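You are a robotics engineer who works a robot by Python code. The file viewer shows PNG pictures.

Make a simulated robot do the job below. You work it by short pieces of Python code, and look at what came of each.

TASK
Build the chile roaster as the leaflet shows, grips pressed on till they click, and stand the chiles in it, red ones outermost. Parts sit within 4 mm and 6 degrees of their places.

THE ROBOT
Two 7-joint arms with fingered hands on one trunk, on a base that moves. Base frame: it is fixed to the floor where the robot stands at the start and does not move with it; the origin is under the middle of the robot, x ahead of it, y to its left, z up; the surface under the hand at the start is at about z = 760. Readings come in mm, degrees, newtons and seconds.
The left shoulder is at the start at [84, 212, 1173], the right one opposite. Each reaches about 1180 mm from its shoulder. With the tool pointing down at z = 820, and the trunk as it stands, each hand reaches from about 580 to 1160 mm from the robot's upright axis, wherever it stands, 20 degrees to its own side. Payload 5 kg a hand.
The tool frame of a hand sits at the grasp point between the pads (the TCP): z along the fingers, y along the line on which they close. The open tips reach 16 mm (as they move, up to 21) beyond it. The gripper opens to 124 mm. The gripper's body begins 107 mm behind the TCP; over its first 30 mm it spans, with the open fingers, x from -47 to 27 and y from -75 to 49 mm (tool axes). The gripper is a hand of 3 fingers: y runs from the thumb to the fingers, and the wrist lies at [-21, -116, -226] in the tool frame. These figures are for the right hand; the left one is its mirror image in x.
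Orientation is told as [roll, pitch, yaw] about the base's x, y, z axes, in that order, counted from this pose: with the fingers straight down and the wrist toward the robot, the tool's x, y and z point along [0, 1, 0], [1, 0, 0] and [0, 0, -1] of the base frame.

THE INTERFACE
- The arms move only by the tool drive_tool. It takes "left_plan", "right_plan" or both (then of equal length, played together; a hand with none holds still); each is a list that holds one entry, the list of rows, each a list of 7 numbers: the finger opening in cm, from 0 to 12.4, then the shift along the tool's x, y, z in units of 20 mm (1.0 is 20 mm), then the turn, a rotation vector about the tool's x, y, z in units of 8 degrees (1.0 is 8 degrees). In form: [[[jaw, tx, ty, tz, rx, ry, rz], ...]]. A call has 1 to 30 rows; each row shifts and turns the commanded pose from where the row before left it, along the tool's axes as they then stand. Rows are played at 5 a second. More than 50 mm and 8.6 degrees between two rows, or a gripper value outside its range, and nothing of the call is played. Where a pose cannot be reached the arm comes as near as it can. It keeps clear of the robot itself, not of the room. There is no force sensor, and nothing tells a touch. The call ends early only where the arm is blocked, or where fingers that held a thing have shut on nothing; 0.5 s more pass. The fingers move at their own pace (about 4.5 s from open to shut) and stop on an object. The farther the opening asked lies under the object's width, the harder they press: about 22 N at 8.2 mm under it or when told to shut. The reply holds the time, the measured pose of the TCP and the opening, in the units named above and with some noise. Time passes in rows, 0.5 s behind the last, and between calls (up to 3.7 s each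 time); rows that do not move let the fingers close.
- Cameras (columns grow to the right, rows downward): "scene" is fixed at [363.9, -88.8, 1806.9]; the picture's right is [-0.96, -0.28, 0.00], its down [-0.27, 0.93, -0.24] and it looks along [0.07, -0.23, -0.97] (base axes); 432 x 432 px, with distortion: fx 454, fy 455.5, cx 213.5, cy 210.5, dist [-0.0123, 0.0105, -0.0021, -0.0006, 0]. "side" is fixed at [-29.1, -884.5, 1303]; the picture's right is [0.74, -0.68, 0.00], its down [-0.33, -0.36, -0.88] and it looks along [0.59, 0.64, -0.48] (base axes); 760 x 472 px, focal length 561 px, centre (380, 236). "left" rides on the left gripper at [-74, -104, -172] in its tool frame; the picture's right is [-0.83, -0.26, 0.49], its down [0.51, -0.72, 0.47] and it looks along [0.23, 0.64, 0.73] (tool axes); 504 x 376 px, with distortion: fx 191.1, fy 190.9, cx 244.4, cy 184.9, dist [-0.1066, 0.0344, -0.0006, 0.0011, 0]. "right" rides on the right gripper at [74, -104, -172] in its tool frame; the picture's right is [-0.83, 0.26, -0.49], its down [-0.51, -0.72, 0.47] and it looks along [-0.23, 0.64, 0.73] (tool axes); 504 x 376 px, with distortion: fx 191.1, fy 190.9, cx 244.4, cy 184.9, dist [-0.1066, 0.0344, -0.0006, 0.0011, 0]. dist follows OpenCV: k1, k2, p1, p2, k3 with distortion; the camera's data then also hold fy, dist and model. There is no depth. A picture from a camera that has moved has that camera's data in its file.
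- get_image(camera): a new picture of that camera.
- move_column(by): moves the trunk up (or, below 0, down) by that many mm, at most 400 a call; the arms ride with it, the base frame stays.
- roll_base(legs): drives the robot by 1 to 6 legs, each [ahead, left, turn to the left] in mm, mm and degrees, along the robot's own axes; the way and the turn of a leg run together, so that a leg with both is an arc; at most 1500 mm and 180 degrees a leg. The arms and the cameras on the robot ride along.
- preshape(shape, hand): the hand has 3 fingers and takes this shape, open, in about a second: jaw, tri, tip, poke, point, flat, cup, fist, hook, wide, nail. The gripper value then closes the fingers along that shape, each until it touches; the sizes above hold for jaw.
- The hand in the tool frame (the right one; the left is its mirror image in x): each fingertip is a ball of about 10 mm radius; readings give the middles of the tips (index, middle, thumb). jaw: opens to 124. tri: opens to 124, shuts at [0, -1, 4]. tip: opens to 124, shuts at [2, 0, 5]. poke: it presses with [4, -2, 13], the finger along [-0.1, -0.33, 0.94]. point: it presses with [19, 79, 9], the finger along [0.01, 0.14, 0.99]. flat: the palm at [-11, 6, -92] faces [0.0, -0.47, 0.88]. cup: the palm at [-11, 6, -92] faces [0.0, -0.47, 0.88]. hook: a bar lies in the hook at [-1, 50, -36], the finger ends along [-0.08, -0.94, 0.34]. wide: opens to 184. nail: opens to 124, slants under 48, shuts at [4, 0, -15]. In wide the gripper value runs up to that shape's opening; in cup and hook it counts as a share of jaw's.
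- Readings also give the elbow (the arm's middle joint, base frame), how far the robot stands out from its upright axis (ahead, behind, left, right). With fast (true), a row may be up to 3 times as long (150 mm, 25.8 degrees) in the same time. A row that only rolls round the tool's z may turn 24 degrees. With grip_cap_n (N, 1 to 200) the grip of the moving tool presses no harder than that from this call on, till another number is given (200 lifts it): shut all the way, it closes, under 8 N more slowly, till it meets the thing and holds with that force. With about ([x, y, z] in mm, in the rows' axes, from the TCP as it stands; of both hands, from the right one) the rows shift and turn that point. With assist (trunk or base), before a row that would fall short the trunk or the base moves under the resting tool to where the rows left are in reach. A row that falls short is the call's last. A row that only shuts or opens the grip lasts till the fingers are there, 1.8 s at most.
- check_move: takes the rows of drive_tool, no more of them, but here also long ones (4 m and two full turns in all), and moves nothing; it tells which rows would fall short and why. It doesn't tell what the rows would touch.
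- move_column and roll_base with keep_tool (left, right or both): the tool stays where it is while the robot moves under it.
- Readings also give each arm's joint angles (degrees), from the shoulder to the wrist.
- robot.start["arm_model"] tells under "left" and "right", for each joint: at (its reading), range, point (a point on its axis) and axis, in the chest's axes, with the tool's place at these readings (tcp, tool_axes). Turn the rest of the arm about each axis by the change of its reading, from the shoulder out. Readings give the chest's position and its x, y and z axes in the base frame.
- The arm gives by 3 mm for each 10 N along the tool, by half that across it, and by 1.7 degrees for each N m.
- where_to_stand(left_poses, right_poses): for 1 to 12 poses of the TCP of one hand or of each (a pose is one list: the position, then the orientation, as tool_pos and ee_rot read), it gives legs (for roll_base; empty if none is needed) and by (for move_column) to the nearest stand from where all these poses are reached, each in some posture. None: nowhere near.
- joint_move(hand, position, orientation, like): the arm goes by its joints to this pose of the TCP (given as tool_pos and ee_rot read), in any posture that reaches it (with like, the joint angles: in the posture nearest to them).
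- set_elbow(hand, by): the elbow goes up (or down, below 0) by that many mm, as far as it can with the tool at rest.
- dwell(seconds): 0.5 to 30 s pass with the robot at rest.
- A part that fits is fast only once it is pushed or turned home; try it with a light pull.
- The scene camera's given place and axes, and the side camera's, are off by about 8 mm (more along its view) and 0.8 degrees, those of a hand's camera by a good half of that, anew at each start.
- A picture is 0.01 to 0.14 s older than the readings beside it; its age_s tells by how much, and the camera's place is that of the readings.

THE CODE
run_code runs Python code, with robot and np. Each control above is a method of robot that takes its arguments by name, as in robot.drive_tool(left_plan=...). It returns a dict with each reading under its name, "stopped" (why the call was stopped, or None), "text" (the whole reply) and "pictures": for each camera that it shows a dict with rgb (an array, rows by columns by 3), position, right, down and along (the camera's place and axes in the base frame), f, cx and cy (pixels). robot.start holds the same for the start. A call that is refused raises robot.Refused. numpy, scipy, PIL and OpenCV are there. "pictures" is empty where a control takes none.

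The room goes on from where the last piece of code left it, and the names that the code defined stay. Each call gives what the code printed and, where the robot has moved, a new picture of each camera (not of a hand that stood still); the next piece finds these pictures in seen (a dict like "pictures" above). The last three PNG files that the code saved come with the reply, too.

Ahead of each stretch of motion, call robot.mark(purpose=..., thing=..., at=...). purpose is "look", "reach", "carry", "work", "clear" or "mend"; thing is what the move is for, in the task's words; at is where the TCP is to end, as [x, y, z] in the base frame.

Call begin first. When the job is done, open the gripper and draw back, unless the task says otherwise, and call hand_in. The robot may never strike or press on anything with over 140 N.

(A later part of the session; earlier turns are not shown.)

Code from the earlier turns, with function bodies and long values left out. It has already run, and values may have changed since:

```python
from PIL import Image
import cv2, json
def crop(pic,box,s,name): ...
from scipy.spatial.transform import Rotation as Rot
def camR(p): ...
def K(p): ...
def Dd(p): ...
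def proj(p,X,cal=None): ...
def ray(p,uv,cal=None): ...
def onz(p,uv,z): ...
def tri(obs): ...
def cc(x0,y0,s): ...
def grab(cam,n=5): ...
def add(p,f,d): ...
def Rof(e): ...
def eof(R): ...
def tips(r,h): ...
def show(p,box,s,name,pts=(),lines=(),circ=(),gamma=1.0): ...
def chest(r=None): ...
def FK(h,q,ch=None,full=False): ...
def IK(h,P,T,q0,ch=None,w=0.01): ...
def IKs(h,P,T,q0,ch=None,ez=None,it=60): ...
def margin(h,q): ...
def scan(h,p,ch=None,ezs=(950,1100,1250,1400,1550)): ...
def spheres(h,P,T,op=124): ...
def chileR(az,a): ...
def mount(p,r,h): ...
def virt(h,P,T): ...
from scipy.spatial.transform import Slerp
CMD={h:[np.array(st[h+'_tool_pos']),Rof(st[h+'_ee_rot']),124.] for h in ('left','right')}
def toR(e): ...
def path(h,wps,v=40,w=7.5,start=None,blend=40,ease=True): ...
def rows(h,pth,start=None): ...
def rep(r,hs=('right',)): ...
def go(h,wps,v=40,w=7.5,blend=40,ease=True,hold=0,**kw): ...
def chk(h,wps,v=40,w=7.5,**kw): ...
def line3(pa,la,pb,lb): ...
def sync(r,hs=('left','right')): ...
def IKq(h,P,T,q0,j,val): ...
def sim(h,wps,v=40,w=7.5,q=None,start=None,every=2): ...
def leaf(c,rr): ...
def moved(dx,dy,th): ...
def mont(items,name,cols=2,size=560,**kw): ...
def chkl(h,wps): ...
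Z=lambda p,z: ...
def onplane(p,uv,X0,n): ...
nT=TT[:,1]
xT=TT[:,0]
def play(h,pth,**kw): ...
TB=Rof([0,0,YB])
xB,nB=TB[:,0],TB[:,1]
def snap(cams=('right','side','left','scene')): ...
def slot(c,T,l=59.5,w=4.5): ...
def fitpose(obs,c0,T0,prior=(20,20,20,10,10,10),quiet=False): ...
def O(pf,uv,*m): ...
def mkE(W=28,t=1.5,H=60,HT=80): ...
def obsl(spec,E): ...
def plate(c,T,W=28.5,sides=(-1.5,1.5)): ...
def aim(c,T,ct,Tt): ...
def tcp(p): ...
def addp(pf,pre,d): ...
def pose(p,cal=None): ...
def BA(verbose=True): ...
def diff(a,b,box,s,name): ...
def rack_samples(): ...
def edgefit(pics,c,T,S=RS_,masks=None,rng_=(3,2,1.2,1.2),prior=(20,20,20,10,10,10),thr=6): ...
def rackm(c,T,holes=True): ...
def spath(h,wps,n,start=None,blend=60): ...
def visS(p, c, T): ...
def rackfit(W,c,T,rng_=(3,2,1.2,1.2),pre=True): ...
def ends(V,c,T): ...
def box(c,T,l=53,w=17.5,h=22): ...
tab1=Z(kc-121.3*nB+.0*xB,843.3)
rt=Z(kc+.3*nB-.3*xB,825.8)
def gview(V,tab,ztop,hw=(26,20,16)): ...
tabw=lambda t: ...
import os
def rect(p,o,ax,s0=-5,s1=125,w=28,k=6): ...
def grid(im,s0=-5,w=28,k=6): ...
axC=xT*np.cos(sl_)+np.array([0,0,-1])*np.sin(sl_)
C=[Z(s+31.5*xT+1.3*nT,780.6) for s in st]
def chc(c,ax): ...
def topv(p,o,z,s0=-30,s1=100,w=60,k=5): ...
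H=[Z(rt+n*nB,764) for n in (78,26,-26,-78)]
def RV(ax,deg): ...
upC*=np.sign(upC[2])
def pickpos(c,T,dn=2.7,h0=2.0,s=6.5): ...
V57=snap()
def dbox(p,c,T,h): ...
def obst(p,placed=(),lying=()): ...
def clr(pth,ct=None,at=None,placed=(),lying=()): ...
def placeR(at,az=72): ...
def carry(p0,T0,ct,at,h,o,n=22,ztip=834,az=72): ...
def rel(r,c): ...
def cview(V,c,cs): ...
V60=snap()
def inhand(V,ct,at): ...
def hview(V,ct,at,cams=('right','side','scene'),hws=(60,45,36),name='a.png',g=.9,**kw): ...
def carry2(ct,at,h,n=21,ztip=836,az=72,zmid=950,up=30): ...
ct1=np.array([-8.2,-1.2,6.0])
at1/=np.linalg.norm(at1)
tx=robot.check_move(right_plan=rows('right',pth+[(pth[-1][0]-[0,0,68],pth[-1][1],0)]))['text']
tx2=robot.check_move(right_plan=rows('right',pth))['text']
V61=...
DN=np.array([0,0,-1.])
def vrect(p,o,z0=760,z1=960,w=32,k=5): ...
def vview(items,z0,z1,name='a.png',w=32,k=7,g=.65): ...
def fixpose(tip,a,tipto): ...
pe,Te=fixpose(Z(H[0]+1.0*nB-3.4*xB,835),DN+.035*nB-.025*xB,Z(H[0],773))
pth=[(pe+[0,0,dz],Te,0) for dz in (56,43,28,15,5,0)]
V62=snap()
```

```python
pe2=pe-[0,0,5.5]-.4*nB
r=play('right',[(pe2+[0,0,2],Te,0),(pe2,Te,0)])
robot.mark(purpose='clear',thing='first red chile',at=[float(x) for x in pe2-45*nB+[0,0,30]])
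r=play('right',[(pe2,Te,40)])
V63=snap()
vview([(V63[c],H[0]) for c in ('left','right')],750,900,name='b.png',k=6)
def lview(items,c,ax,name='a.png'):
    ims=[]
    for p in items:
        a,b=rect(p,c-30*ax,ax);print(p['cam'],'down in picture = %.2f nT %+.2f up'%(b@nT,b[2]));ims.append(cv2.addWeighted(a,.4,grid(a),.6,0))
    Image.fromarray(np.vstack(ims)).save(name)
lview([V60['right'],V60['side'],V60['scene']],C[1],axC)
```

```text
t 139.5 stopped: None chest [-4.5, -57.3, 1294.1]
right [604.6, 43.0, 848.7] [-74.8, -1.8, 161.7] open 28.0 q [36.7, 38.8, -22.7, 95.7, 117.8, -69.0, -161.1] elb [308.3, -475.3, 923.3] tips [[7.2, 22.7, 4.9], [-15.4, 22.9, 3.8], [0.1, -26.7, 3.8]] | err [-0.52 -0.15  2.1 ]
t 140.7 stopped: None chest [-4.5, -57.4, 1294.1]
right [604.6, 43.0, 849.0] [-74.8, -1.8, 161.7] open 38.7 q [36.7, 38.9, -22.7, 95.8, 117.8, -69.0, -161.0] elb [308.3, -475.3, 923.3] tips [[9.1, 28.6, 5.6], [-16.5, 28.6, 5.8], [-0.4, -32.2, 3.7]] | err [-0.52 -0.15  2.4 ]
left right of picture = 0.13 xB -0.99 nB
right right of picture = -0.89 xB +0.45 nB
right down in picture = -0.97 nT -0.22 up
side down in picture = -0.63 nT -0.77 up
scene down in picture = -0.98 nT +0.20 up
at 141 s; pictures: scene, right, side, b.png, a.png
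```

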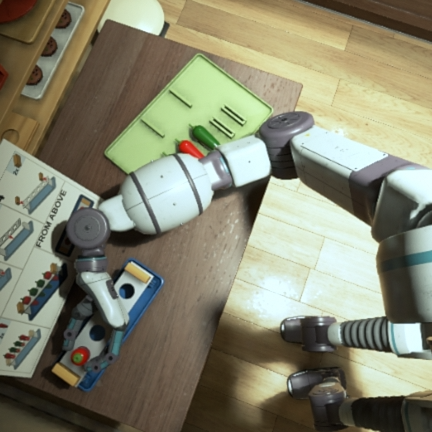

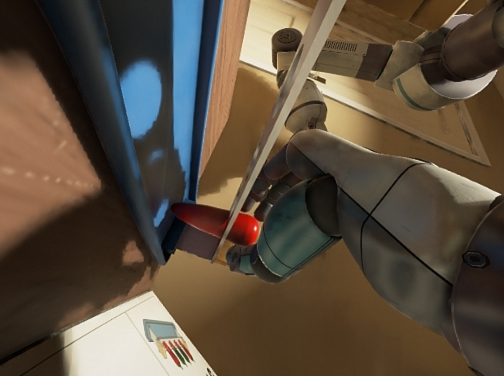

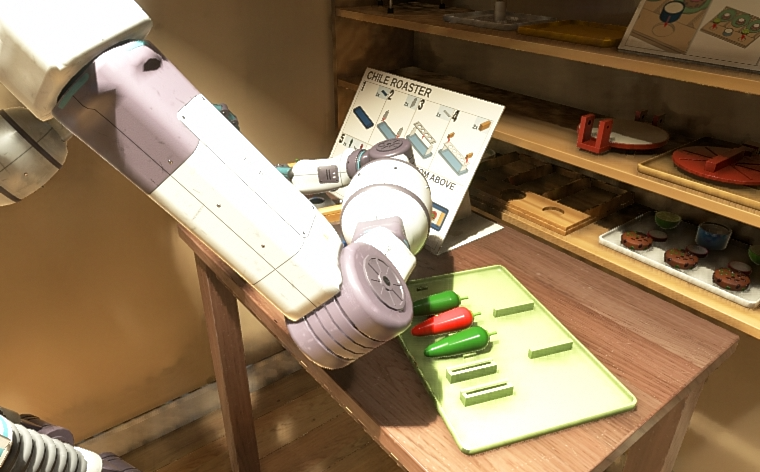

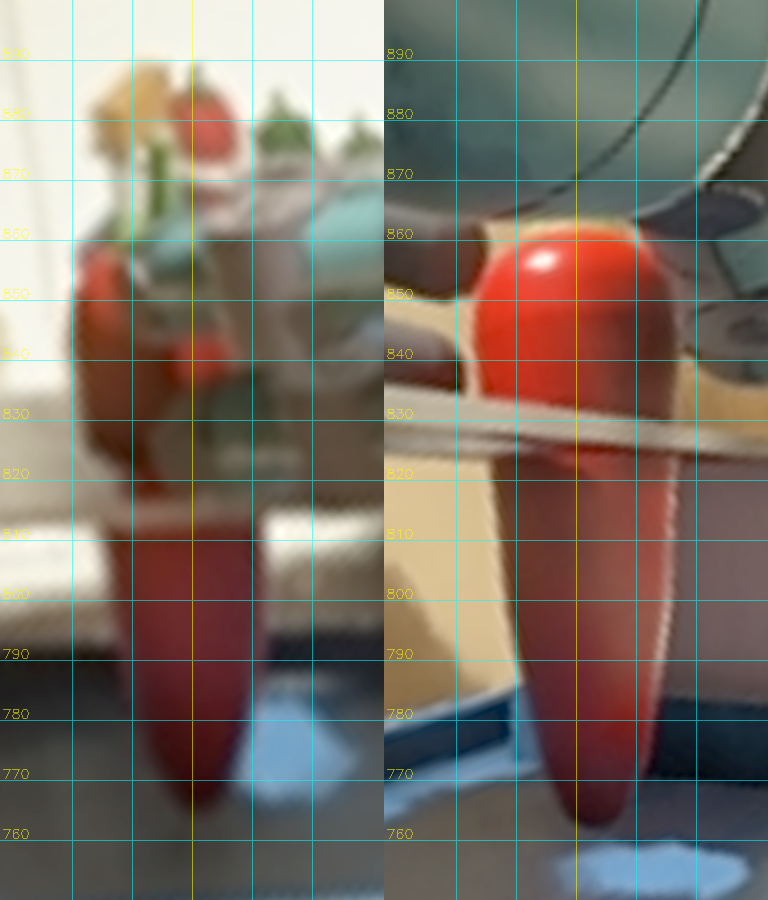

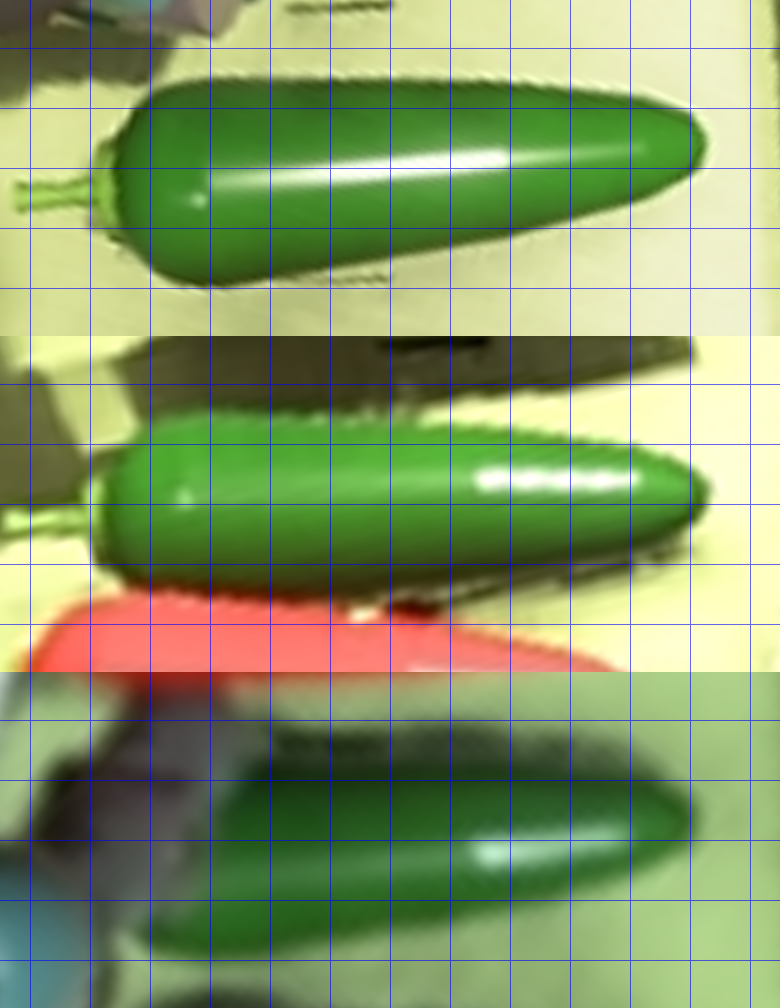

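```python
vview([(V62['left'],H[0]),(V63['left'],H[0]),(V62['right'],H[0]),(V63['right'],H[0])],755,895,k=8,w=26,g=.55)
F=mont([(V62['scene'],Z(H[0],850),18,.7),(V63['scene'],Z(H[0],850),18,.7),(V57['scene'],Z(H[0],850),18,.7)],'b.png',3,600,pts=[Z(H[0],z) for z in (825.8,845,863,876)],lines=rackm(rt,TB))
```

```text
left right of picture = 0.13 xB -0.99 nB
left right of picture = 0.13 xB -0.99 nB
right right of picture = -0.89 xB +0.45 nB
right right of picture = -0.89 xB +0.45 nB
at 141 s; pictures: a.png, b.png
```

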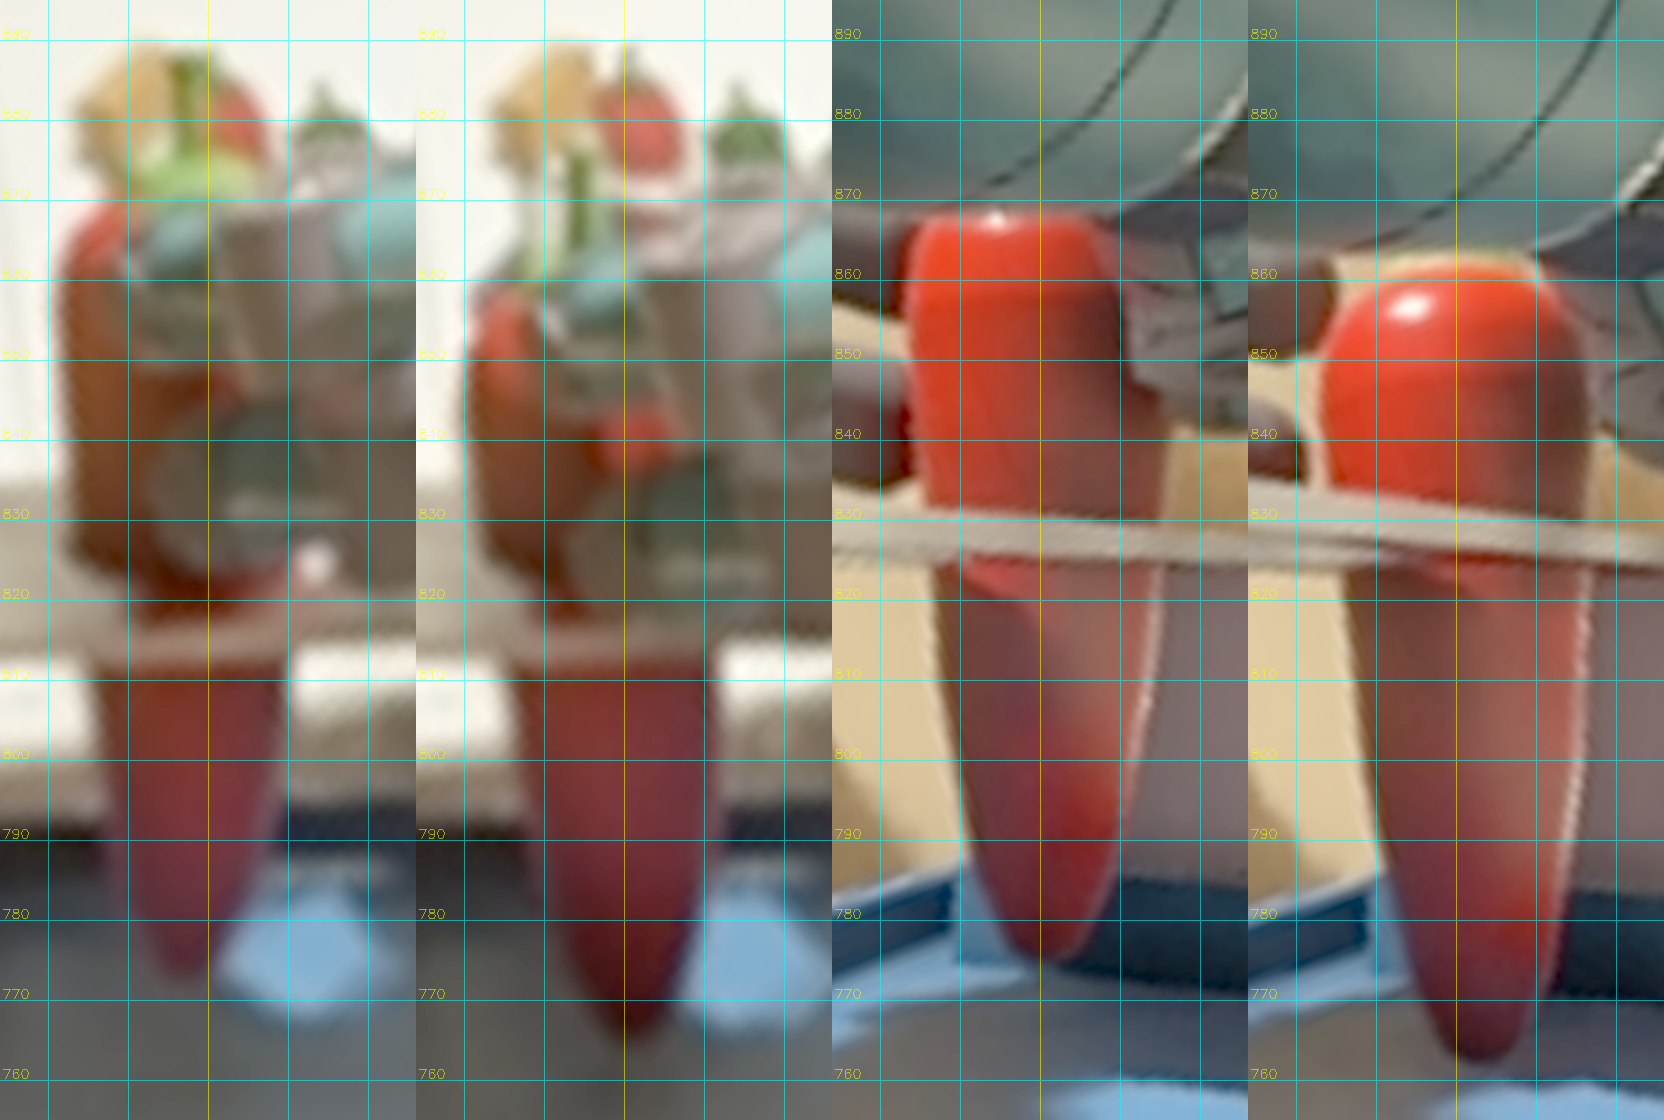

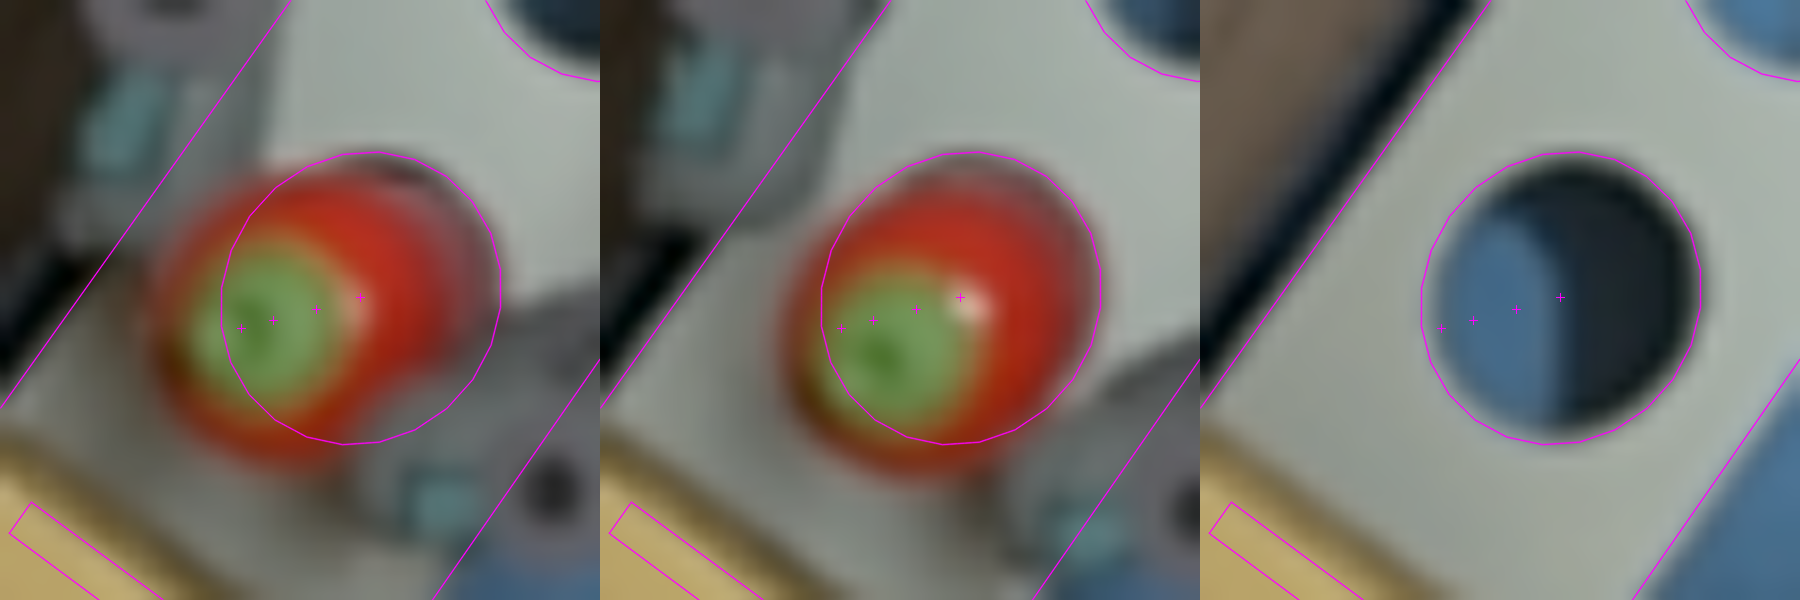

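```python
pf=pe2+4*nB+0.8*xB-[0,0,2]
robot.mark(purpose='mend',thing='first red chile: set it upright in its hole',at=[float(x) for x in pf])
r=play('right',[(pf,Te,37),(pf,Te,0)],grip_cap_n=5)
V64=snap()
def cv_(V,h,z0=755,z1=895):
    vview([(V['left'],h),(V['right'],h)],z0,z1,k=8,w=26,g=.55)
    mont([(V['scene'],Z(h,z1-45),18,.7),(V['side'],Z(h,z1-45),30,.9)],'c.png',1,(z1-z0)*4,pts=[Z(h,z) for z in (825.8,z1-50,z1-32,z1-19)],lines=rackm(rt,TB))
    Image.fromarray(np.hstack([np.array(Image.open('a.png')),np.array(Image.open('c.png'))])).save('a.png');os.remove('c.png')
cv_(V64,H[0])
```

```text
t 142.0 stopped: None chest [-4.6, -57.4, 1294.1]
right [605.8, 46.8, 847.2] [-74.8, -1.8, 161.7] open 28.7 q [36.8, 38.5, -22.9, 95.5, 117.5, -69.0, -161.1] elb [306.7, -471.5, 923.5] tips [[10.0, 23.0, 4.6], [-16.2, 23.7, 3.4], [-1.0, -26.9, 3.4]] | err [ 0.2  -0.41  2.6 ]
left right of picture = 0.13 xB -0.99 nB
right right of picture = -0.89 xB +0.45 nB
at 142 s; pictures: scene, right, side, a.png
```

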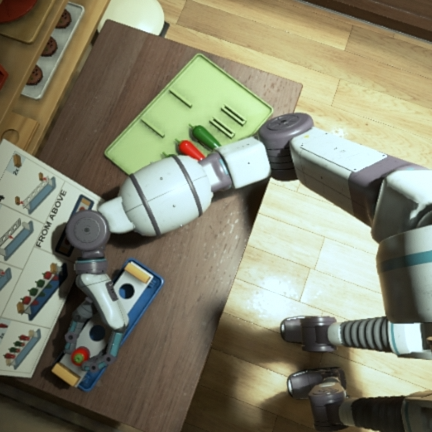

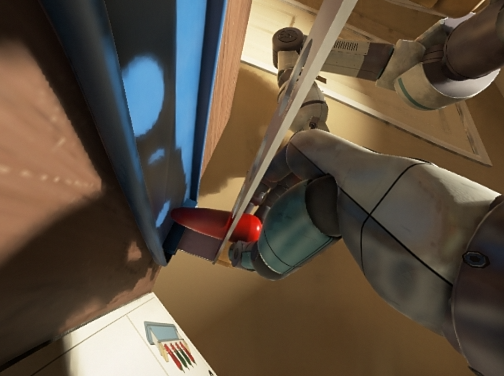

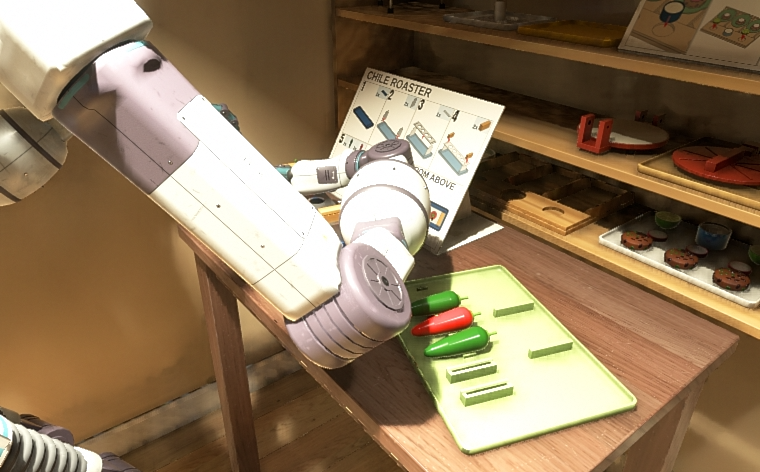

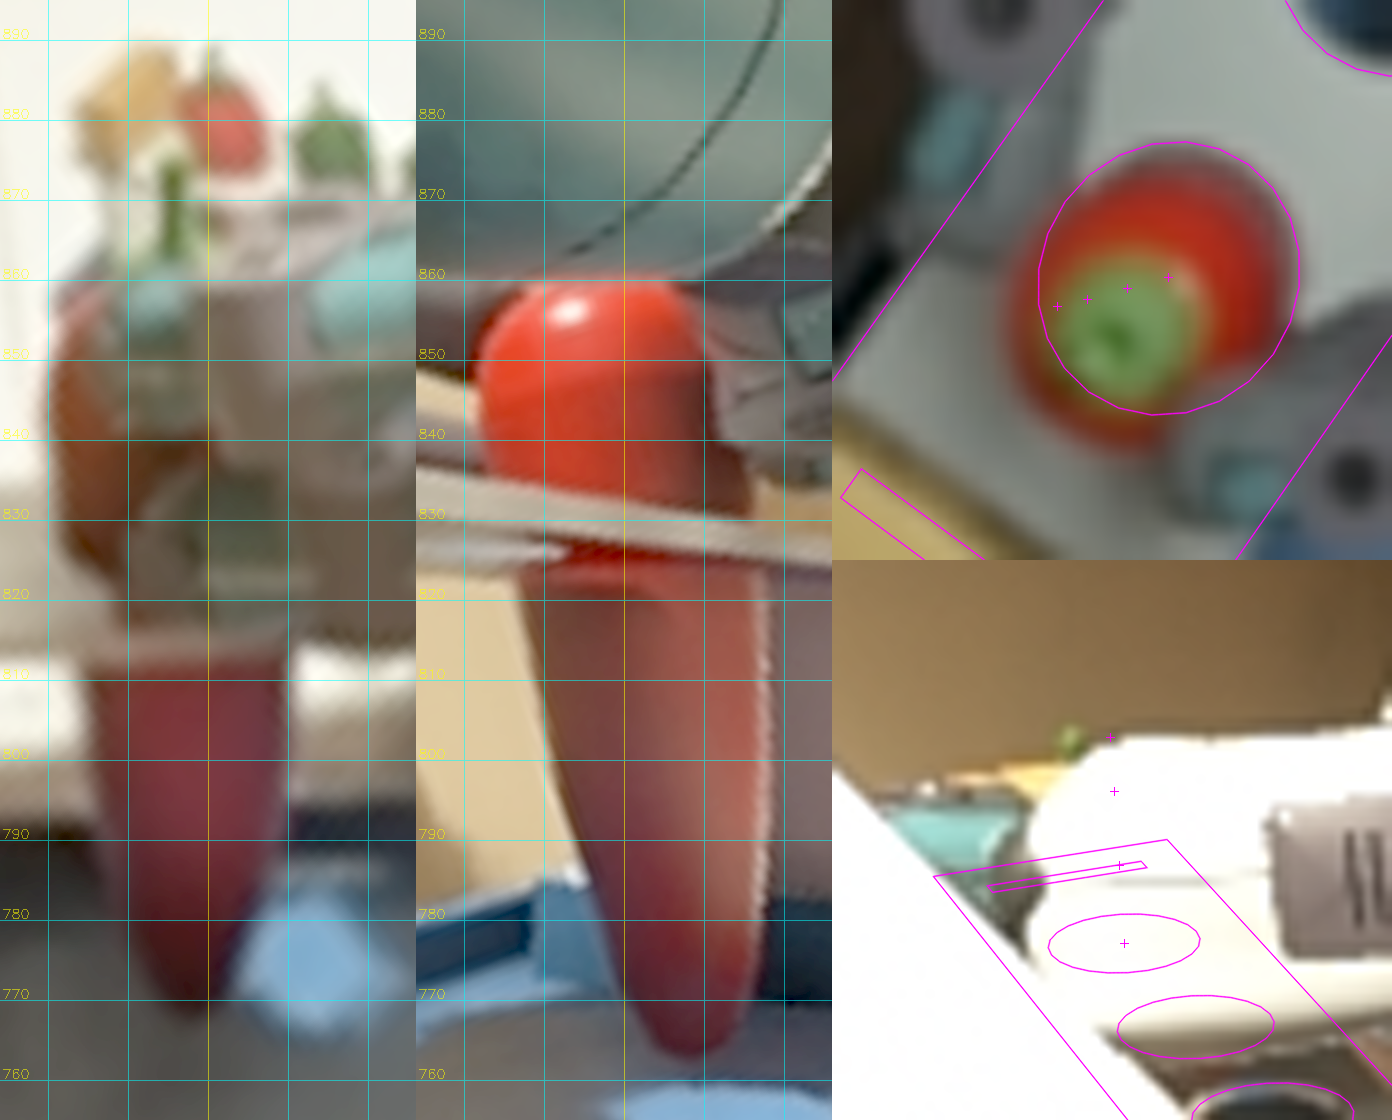

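```python
a=DN+np.tan(np.radians(-9.25))*xB+np.tan(np.radians(-2.5))*nB
sh=Z(H[0]+3.2*xB+1.5*nB,844.5)
pg_,Tg_=fixpose(sh,a,Z(H[0],847))
P0,T0,_=CMD['right'];sl=Slerp([0,1],Rot.from_matrix([T0,Tg_]))
pth=[(P0+u*(pg_-P0)+[0,0,dz],sl(u).as_matrix(),0) for u,dz in ((.15,1.5),(.45,1.2),(.8,.5),(1,0))]
clr(pth,lying=C[1:])
tx=robot.check_move(right_plan=rows('right',pth))['text'];print(tx)
if tx.startswith('every'):
    r=play('right',pth);V65=snap();cv_(V65,H[0])
```

```text
0 [606.  47. 846.] hand 3 rack#0
 1 [607.  46. 847.] hand 5 rack#0  step 1 2.9
 2 [608.  45. 847.] hand 7 rack#2  step 1 3.3
 3 [608.  45. 847.] hand 2 table#13  step 1 1.9
every row is in reach
right fingertips at the last pose, as now bent (base frame): [[586.0, 55.0, 843.0], [592.0, 58.0, 867.0], [635.0, 40.0, 843.0]]
t 143.1 stopped: None chest [-4.3, -57.3, 1294.0]
right [608.7, 41.4, 849.1] [-76.9, -11.1, 162.0] open 28.1 q [36.4, 36.2, -21.0, 91.1, 124.1, -72.5, -160.4] elb [303.4, -456.1, 910.1] tips [[9.2, 22.6, 4.8], [-16.6, 21.3, 4.6], [0.1, -27.4, 3.6]] | err [ 0.51 -3.39  2.12]
left right of picture = 0.13 xB -0.99 nB
right right of picture = -0.90 xB +0.44 nB
at 143 s; pictures: scene, right, side, a.png
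```

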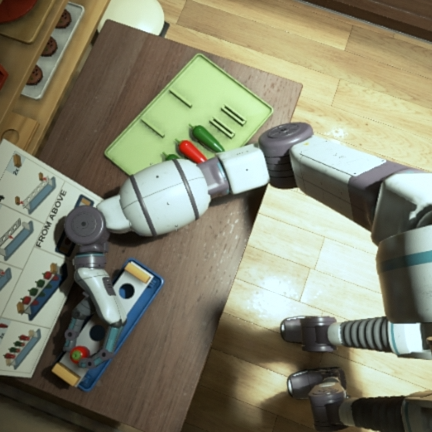

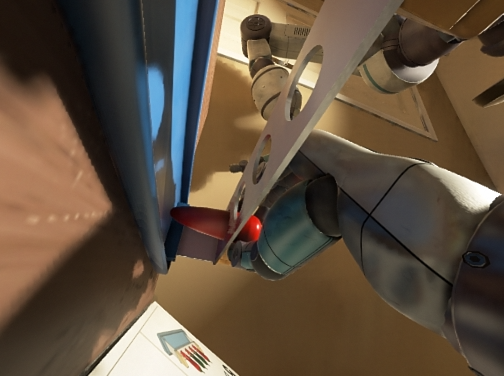

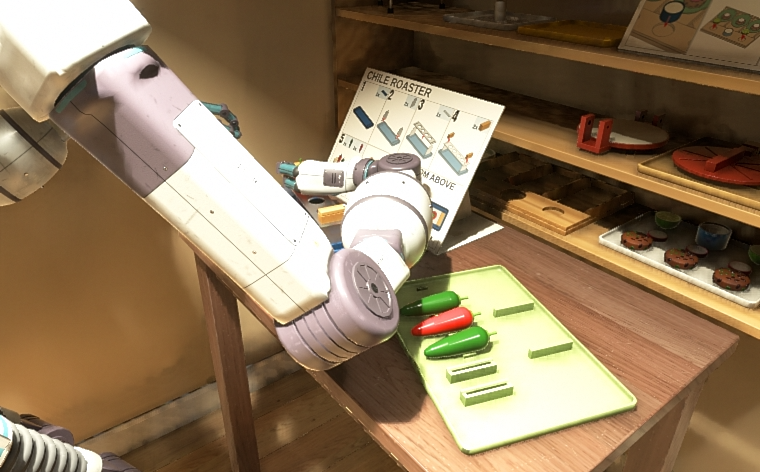

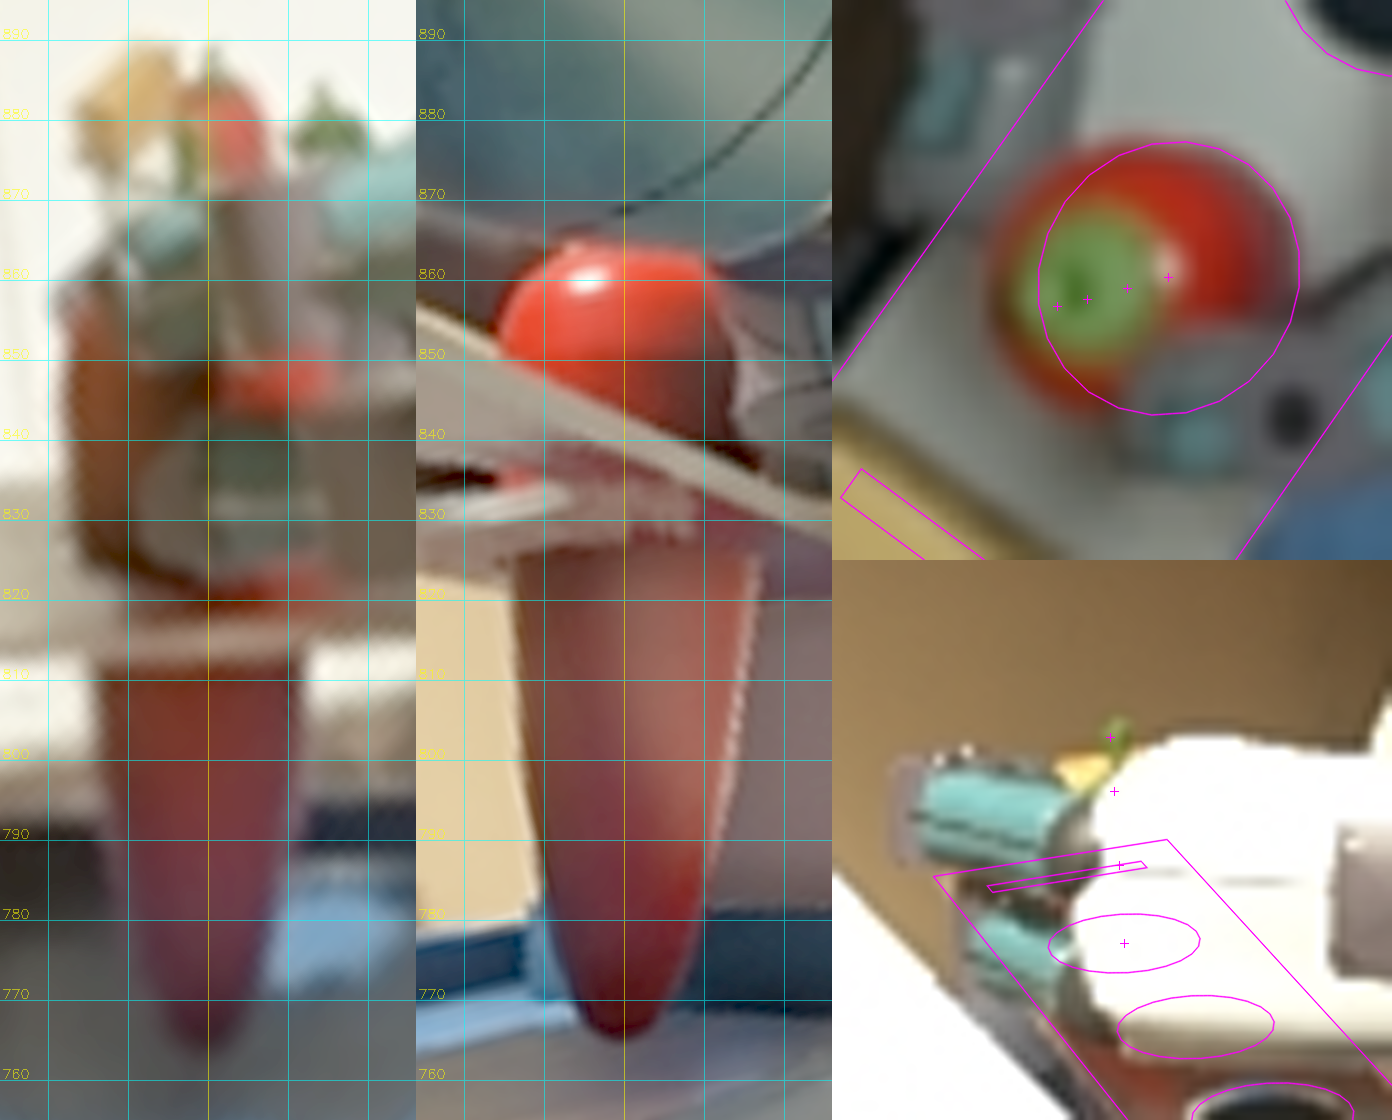

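```python
a=DN+np.tan(np.radians(1.5))*xB+np.tan(np.radians(-1.0))*nB
pg_,Tg_=fixpose(Z(H[0]-.5*xB-.6*nB,848),a,Z(H[0],844.7))
P0,T0,_=CMD['right'];sl=Slerp([0,1],Rot.from_matrix([T0,Tg_]))
pth=[(P0+u*(pg_-P0),sl(w).as_matrix(),0) for u,w in ((.4,.8),(1,1))]
clr(pth,lying=C[1:])
r=play('right',pth);V66=snap();cv_(V66,H[0]);print(eof(Tg_))
```

```text
0 [608.  45. 846.] hand 1 table#13
 1 [608.  46. 844.] hand -2 table#13  step 2 0.4
t 143.8 stopped: None chest [-4.7, -57.4, 1294.2]
right [608.9, 44.9, 846.5] [-78.0, -9.6, 162.2] open 28.2 q [36.1, 35.8, -20.7, 91.0, 123.7, -72.6, -162.4] elb [299.6, -455.6, 907.5] tips [[8.4, 22.8, 5.0], [-16.6, 21.3, 4.6], [-0.2, -27.2, 3.9]] | err [ 0.97 -0.62  2.89]
left right of picture = 0.13 xB -0.99 nB
right right of picture = -0.90 xB +0.44 nB
[-77.89  -9.7  162.29]
at 144 s; pictures: scene, side, a.png
```

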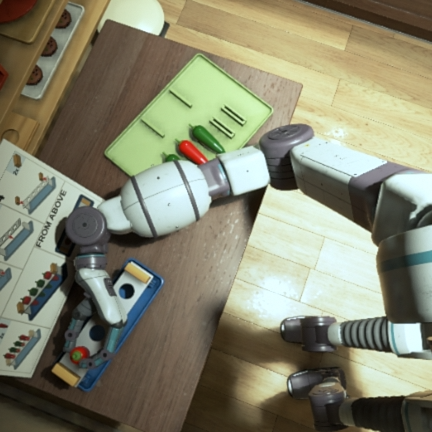

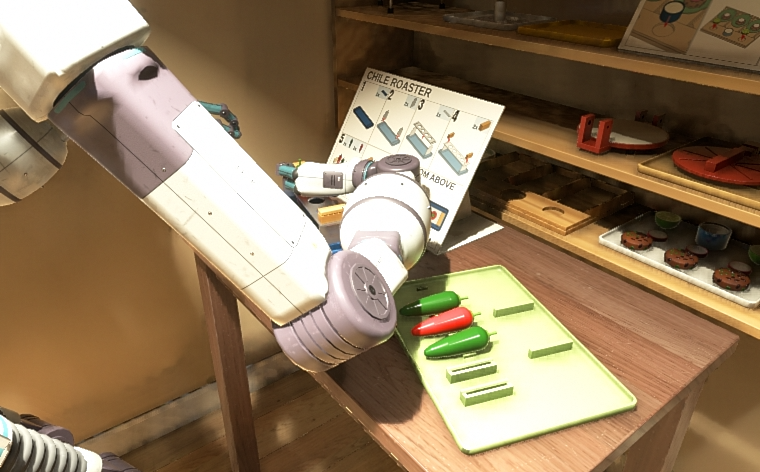

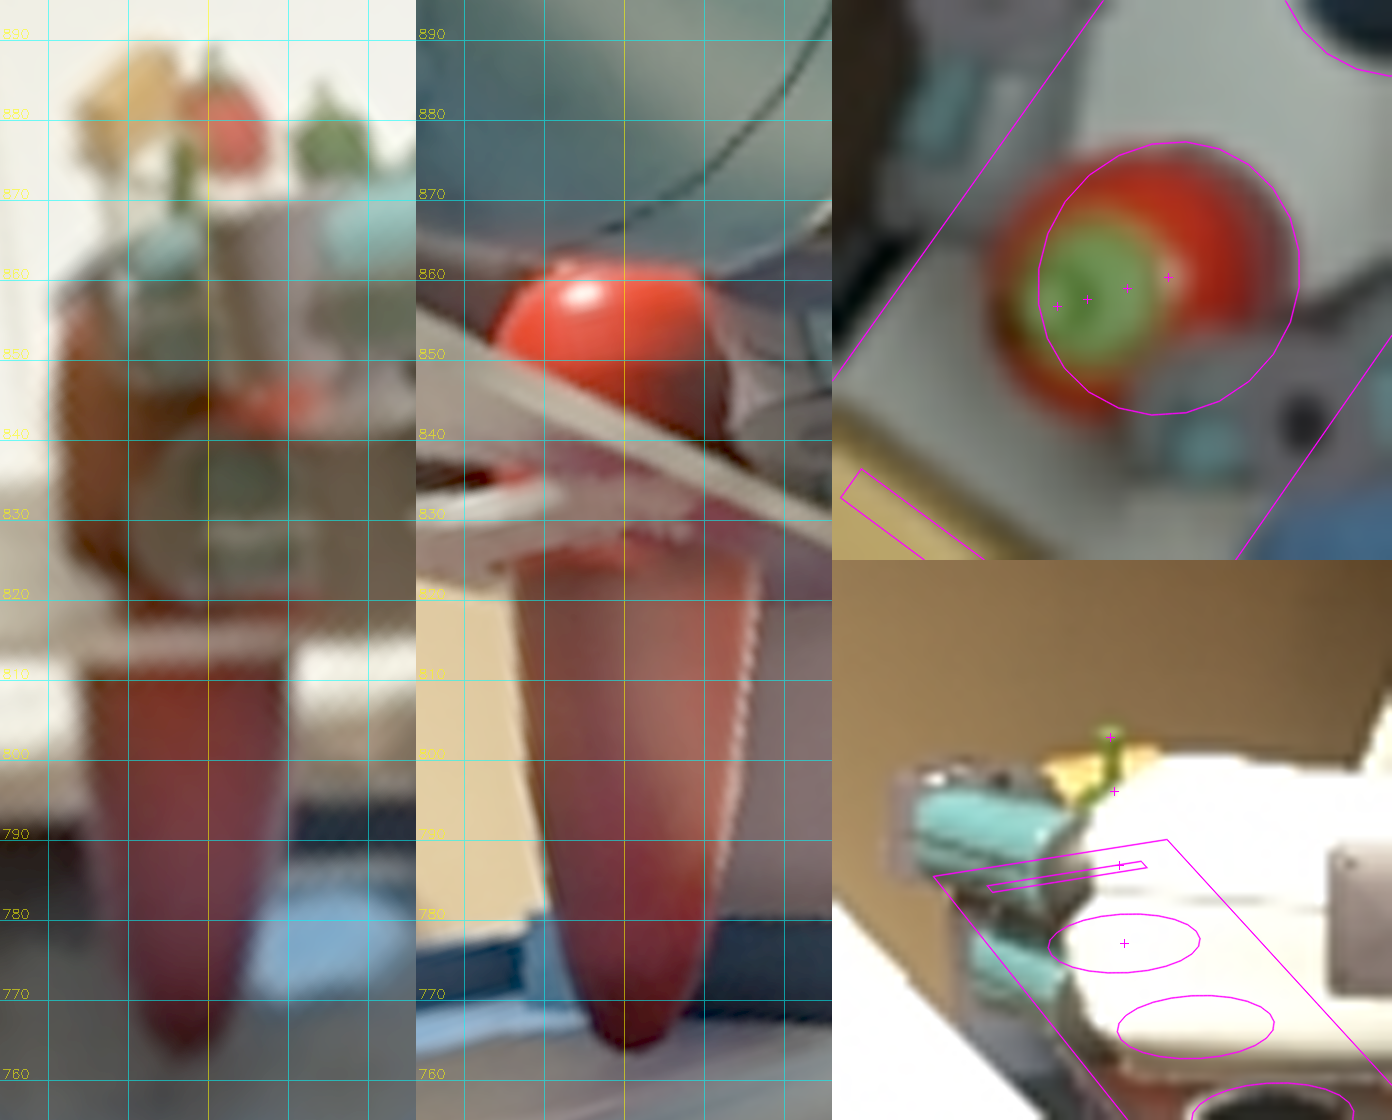

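```python
robot.mark(purpose='clear',thing='first red chile',at=[float(x) for x in pg_-45*nB+[0,0,35]])
r=play('right',[(pg_,Tg_,39)])
V67=snap();cv_(V67,H[0])
```

```text
t 145.3 stopped: None chest [-4.5, -57.4, 1294.1]
right [609.3, 44.7, 846.4] [-78.0, -9.6, 162.2] open 39.1 q [36.1, 35.8, -20.8, 90.9, 123.6, -72.6, -162.3] elb [299.6, -455.6, 907.5] tips [[8.9, 28.5, 4.6], [-15.7, 28.1, 5.0], [0.0, -30.5, 3.5]] | err [ 1.37 -0.82  2.79]
left right of picture = 0.13 xB -0.99 nB
right right of picture = -0.90 xB +0.44 nB
at 145 s; pictures: scene, right, side, a.png
```

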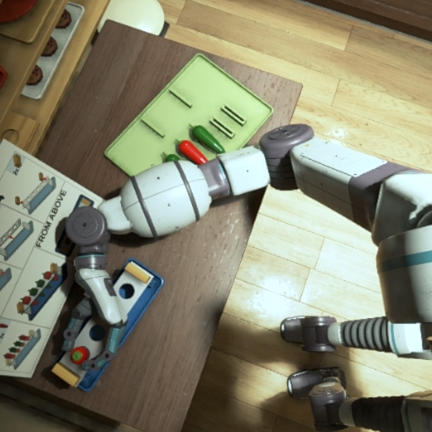

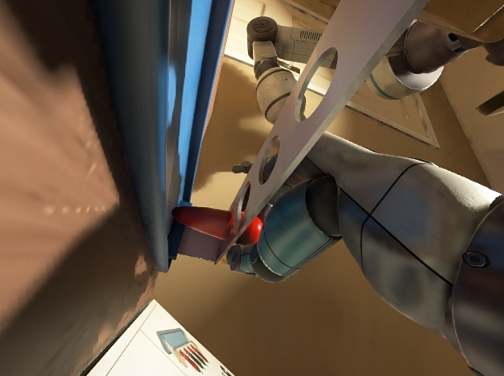

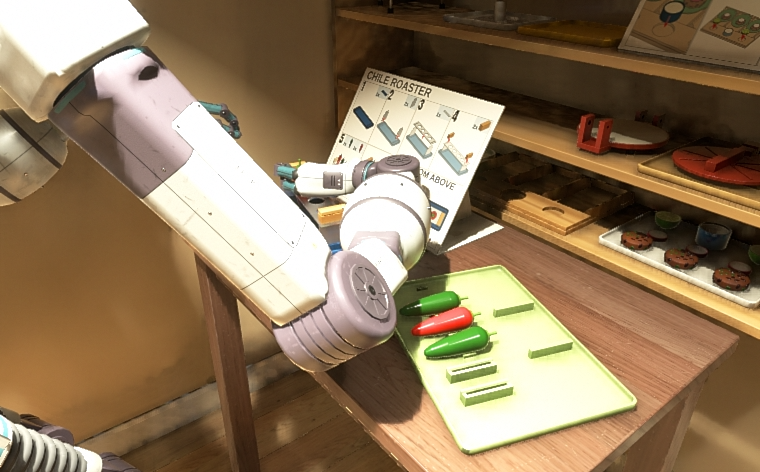

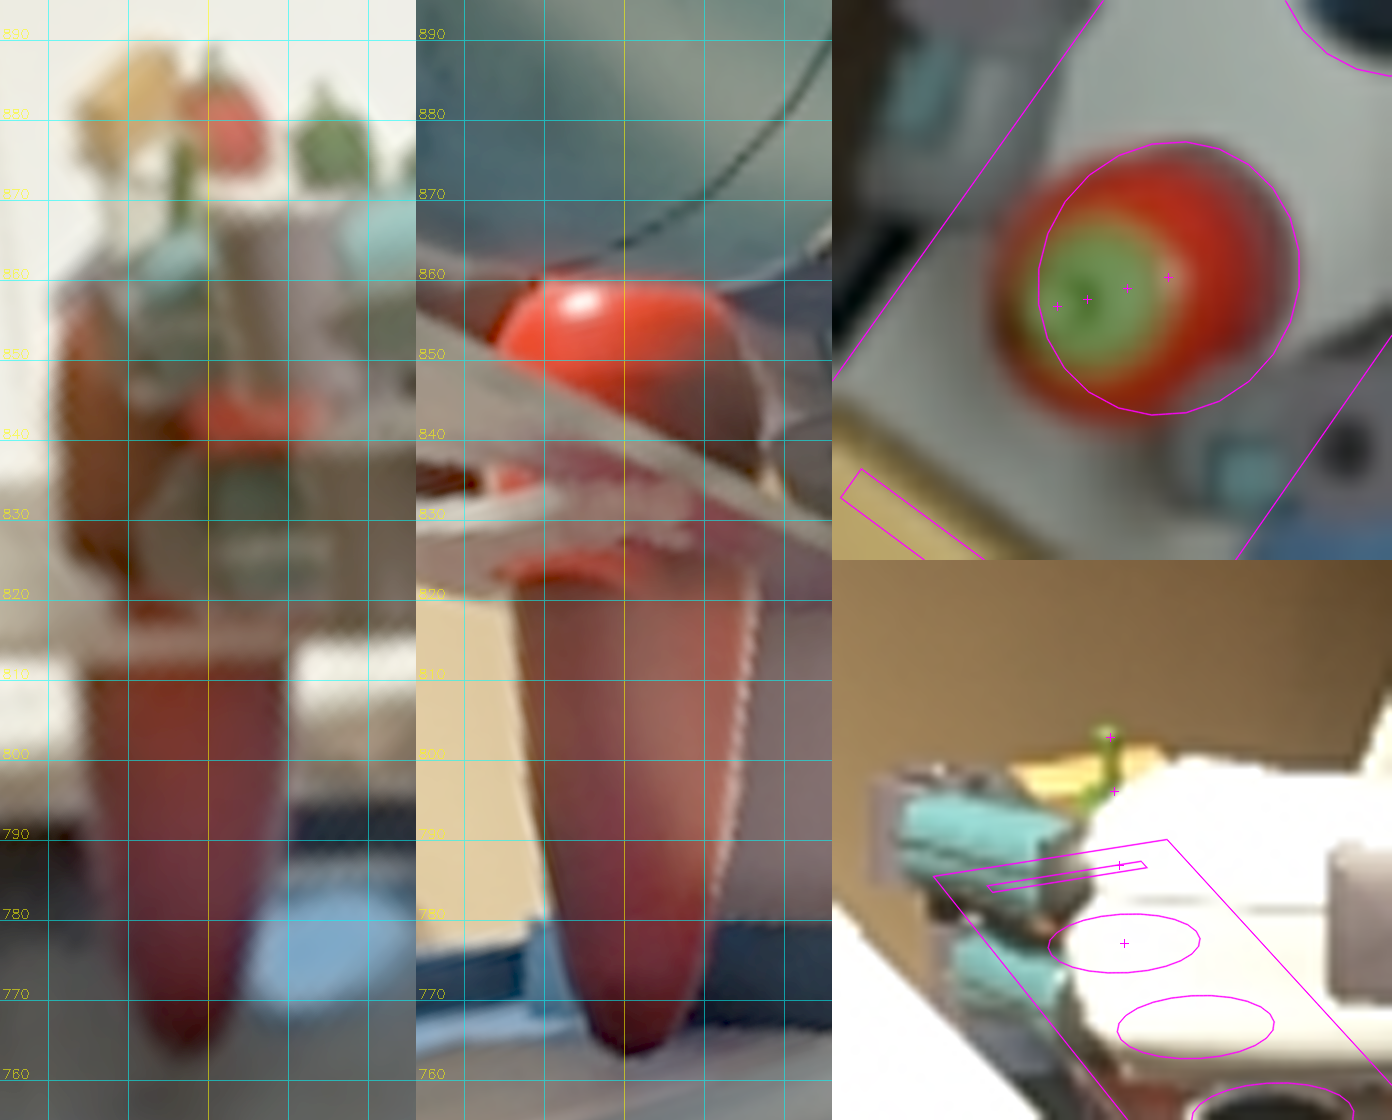

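```python
PROF=[(-30,1.8),(0,16.5),(21,14.9),(44,13.0),(63,9.6),(77,5.5)]
Cs=[c+1.7*axC for c in C];Cs[1]=C[1]-2.5*nT
UP=np.array([0,0,1.])
ax2=RV(UP,-4.5)@axC;print(ax2@nT)
TP2=RV(-axC,-1.5)@chileR(-26,107);pk2=pickpos(Cs[1]+2.5*nT,TP2,dn=2.0,h0=2.2,s=3.7)
tp=pk2+np.array([[8.5,27,4.7],[-15.5,27,4.7],[0,-27,3.5]])@TP2.T
print(np.c_[(tp-Cs[1])@axC,(tp-Cs[1])@nT,(tp-Cs[1])@upC,tp[:,2]])
def back(pre,Tp,o,n=22,first=(30,45)):
    p0,T0,o0=CMD['right'];sl=Slerp([0,1],Rot.from_matrix([T0,Tp]))
    a=p0-first[0]*nB+[0,0,first[1]]
    wps=[(a,sl(.04).as_matrix(),o0),(Z(.5*(a+pre),900),sl(.62).as_matrix(),o0),(pre-25*Tp[:,2],Tp,o),(pre,Tp,o)]
    pth=spath('right',wps,n,blend=25)
    return [(p,t,o0 if i<n//2 else o) for i,(p,t,_) in enumerate(pth)]
pre2=pk2-30*TP2[:,2]-1.2*nT
pth=back(pre2,TP2,34,n=23)
clr(pth,placed=H[:1],lying=Cs[1:])
tx=robot.check_move(right_plan=rows('right',pth))['text'];print(tx)
```

```text
0.07818392863597078
[[ 11.31  31.78   3.28 782.92]
 [-10.96  30.86  -5.62 775.92]
 [  4.57 -22.48   2.79 783.  ]]
 0 [607.  42. 849.] hand 0 chile#2
 1 [604.  34. 862.] hand 4 chile#2  step 16 1.5
 2 [600.  19. 881.] hand 22 chile#2  step 25 3.1
 3 [597.  -1. 890.] hand 35 rack#13  step 22 5.8
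 4 [596. -21. 891.] hand 46 rack#2  step 20 6.4
 5 [594. -42. 892.] hand 46 rack#2  step 21 6.8
 6 [593. -62. 893.] hand 46 rack#2  step 21 6.8
 7 [591. -83. 894.] hand 39 grip#5  step 21 6.8
 8 [ 590. -103.  895.] hand 35 grip#5  step 20 6.4
 9 [ 588. -123.  896.] hand 31 grip#2  step 21 6.8
10 [ 587. -144.  897.] hand 33 grip#2  step 21 6.8
11 [ 585. -164.  898.] hand 40 grip#2  step 20 6.4
12 [ 584. -185.  899.] hand 45 grip#0  step 21 6.8
13 [ 582. -209.  897.] hand 48 grip#0  step 25 6.8
14 [ 581. -238.  889.] hand 59 grip#0  step 30 6.4
15 [ 580. -270.  880.] hand 82 grip#0  step 33 6.8
16 [ 578. -302.  871.] hand 88 table#2  step 33 6.8
17 [ 577. -334.  862.] hand 69 chile#2  step 33 6.8
18 [ 576. -365.  854.] hand 48 chile#2  step 31 6.4
19 [ 574. -397.  845.] hand 35 chile#2  step 33 6.8
20 [ 572. -415.  832.] hand 27 chile#2  step 22 4.0
21 [ 568. -418.  820.] hand 18 chile#2  step 13 1.0
22 [ 567. -418.  814.] hand 13 chile#2  step 6 0.0
every row is in reach
right fingertips at the last pose, as now bent (base frame): [[571.0, -387.0, 812.0], [593.0, -398.0, 805.0], [553.0, -445.0, 811.0]]
at 145 s; pictures: scene, side
```

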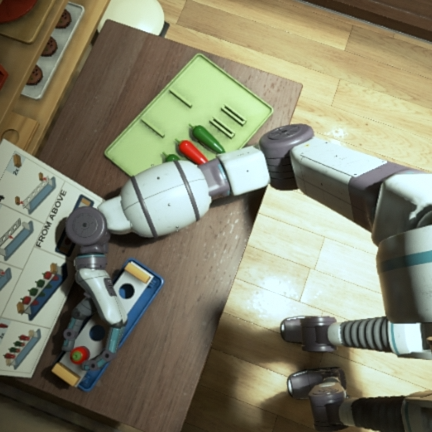

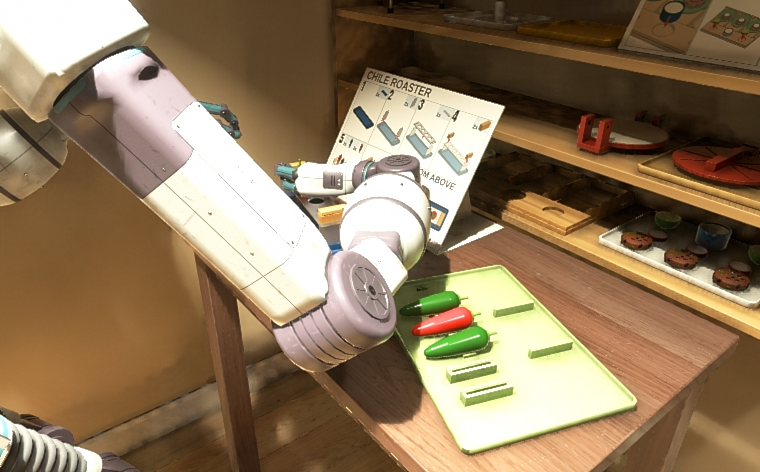

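```python
pth=[(p,t,48 if i<8 else 34) for i,(p,t,o) in enumerate(pth)]
robot.mark(purpose='reach',thing='first green chile',at=[float(x) for x in pk2])
r=play('right',pth)
V68=snap();rel(r,Cs[1])
it=[(V68['right'],Cs[1]+20*xT,60,.9),(V68['side'],Cs[1]+20*xT,45,.9),(V68['scene'],Cs[1]+20*xT,36)]
mont(it,'a.png',3,600,circ=chc(Cs[1],ax2)+chc(Cs[2],axC),pts=list(tips(r,'right')))
vview([(V68[c],H[0]) for c in ('left','side')],750,900,name='b.png',k=6)
```

```text
t 150.3 stopped: None chest [-4.7, -57.5, 1294.2]
right [568.1, -418.2, 815.0] [16.8, 1.3, 64.1] open 35.8 q [-28.1, 79.4, 25.3, 99.9, 121.0, -52.1, -54.7] elb [225.8, -701.1, 1214.2] tips [[8.7, 26.5, 5.7], [-15.9, 26.4, 4.9], [0.0, -27.3, 2.7]] | err [ 1.4  -0.52  0.68]
[[ -0.71  30.62  30.91 811.46]
 [-23.86  29.71  22.6  805.12]
 [ -8.51 -23.39  31.84 813.04]]
left right of picture = 0.13 xB -0.99 nB
side right of picture = -0.96 xB -0.28 nB
at 150 s; pictures: scene, right, side, a.png, b.png
```

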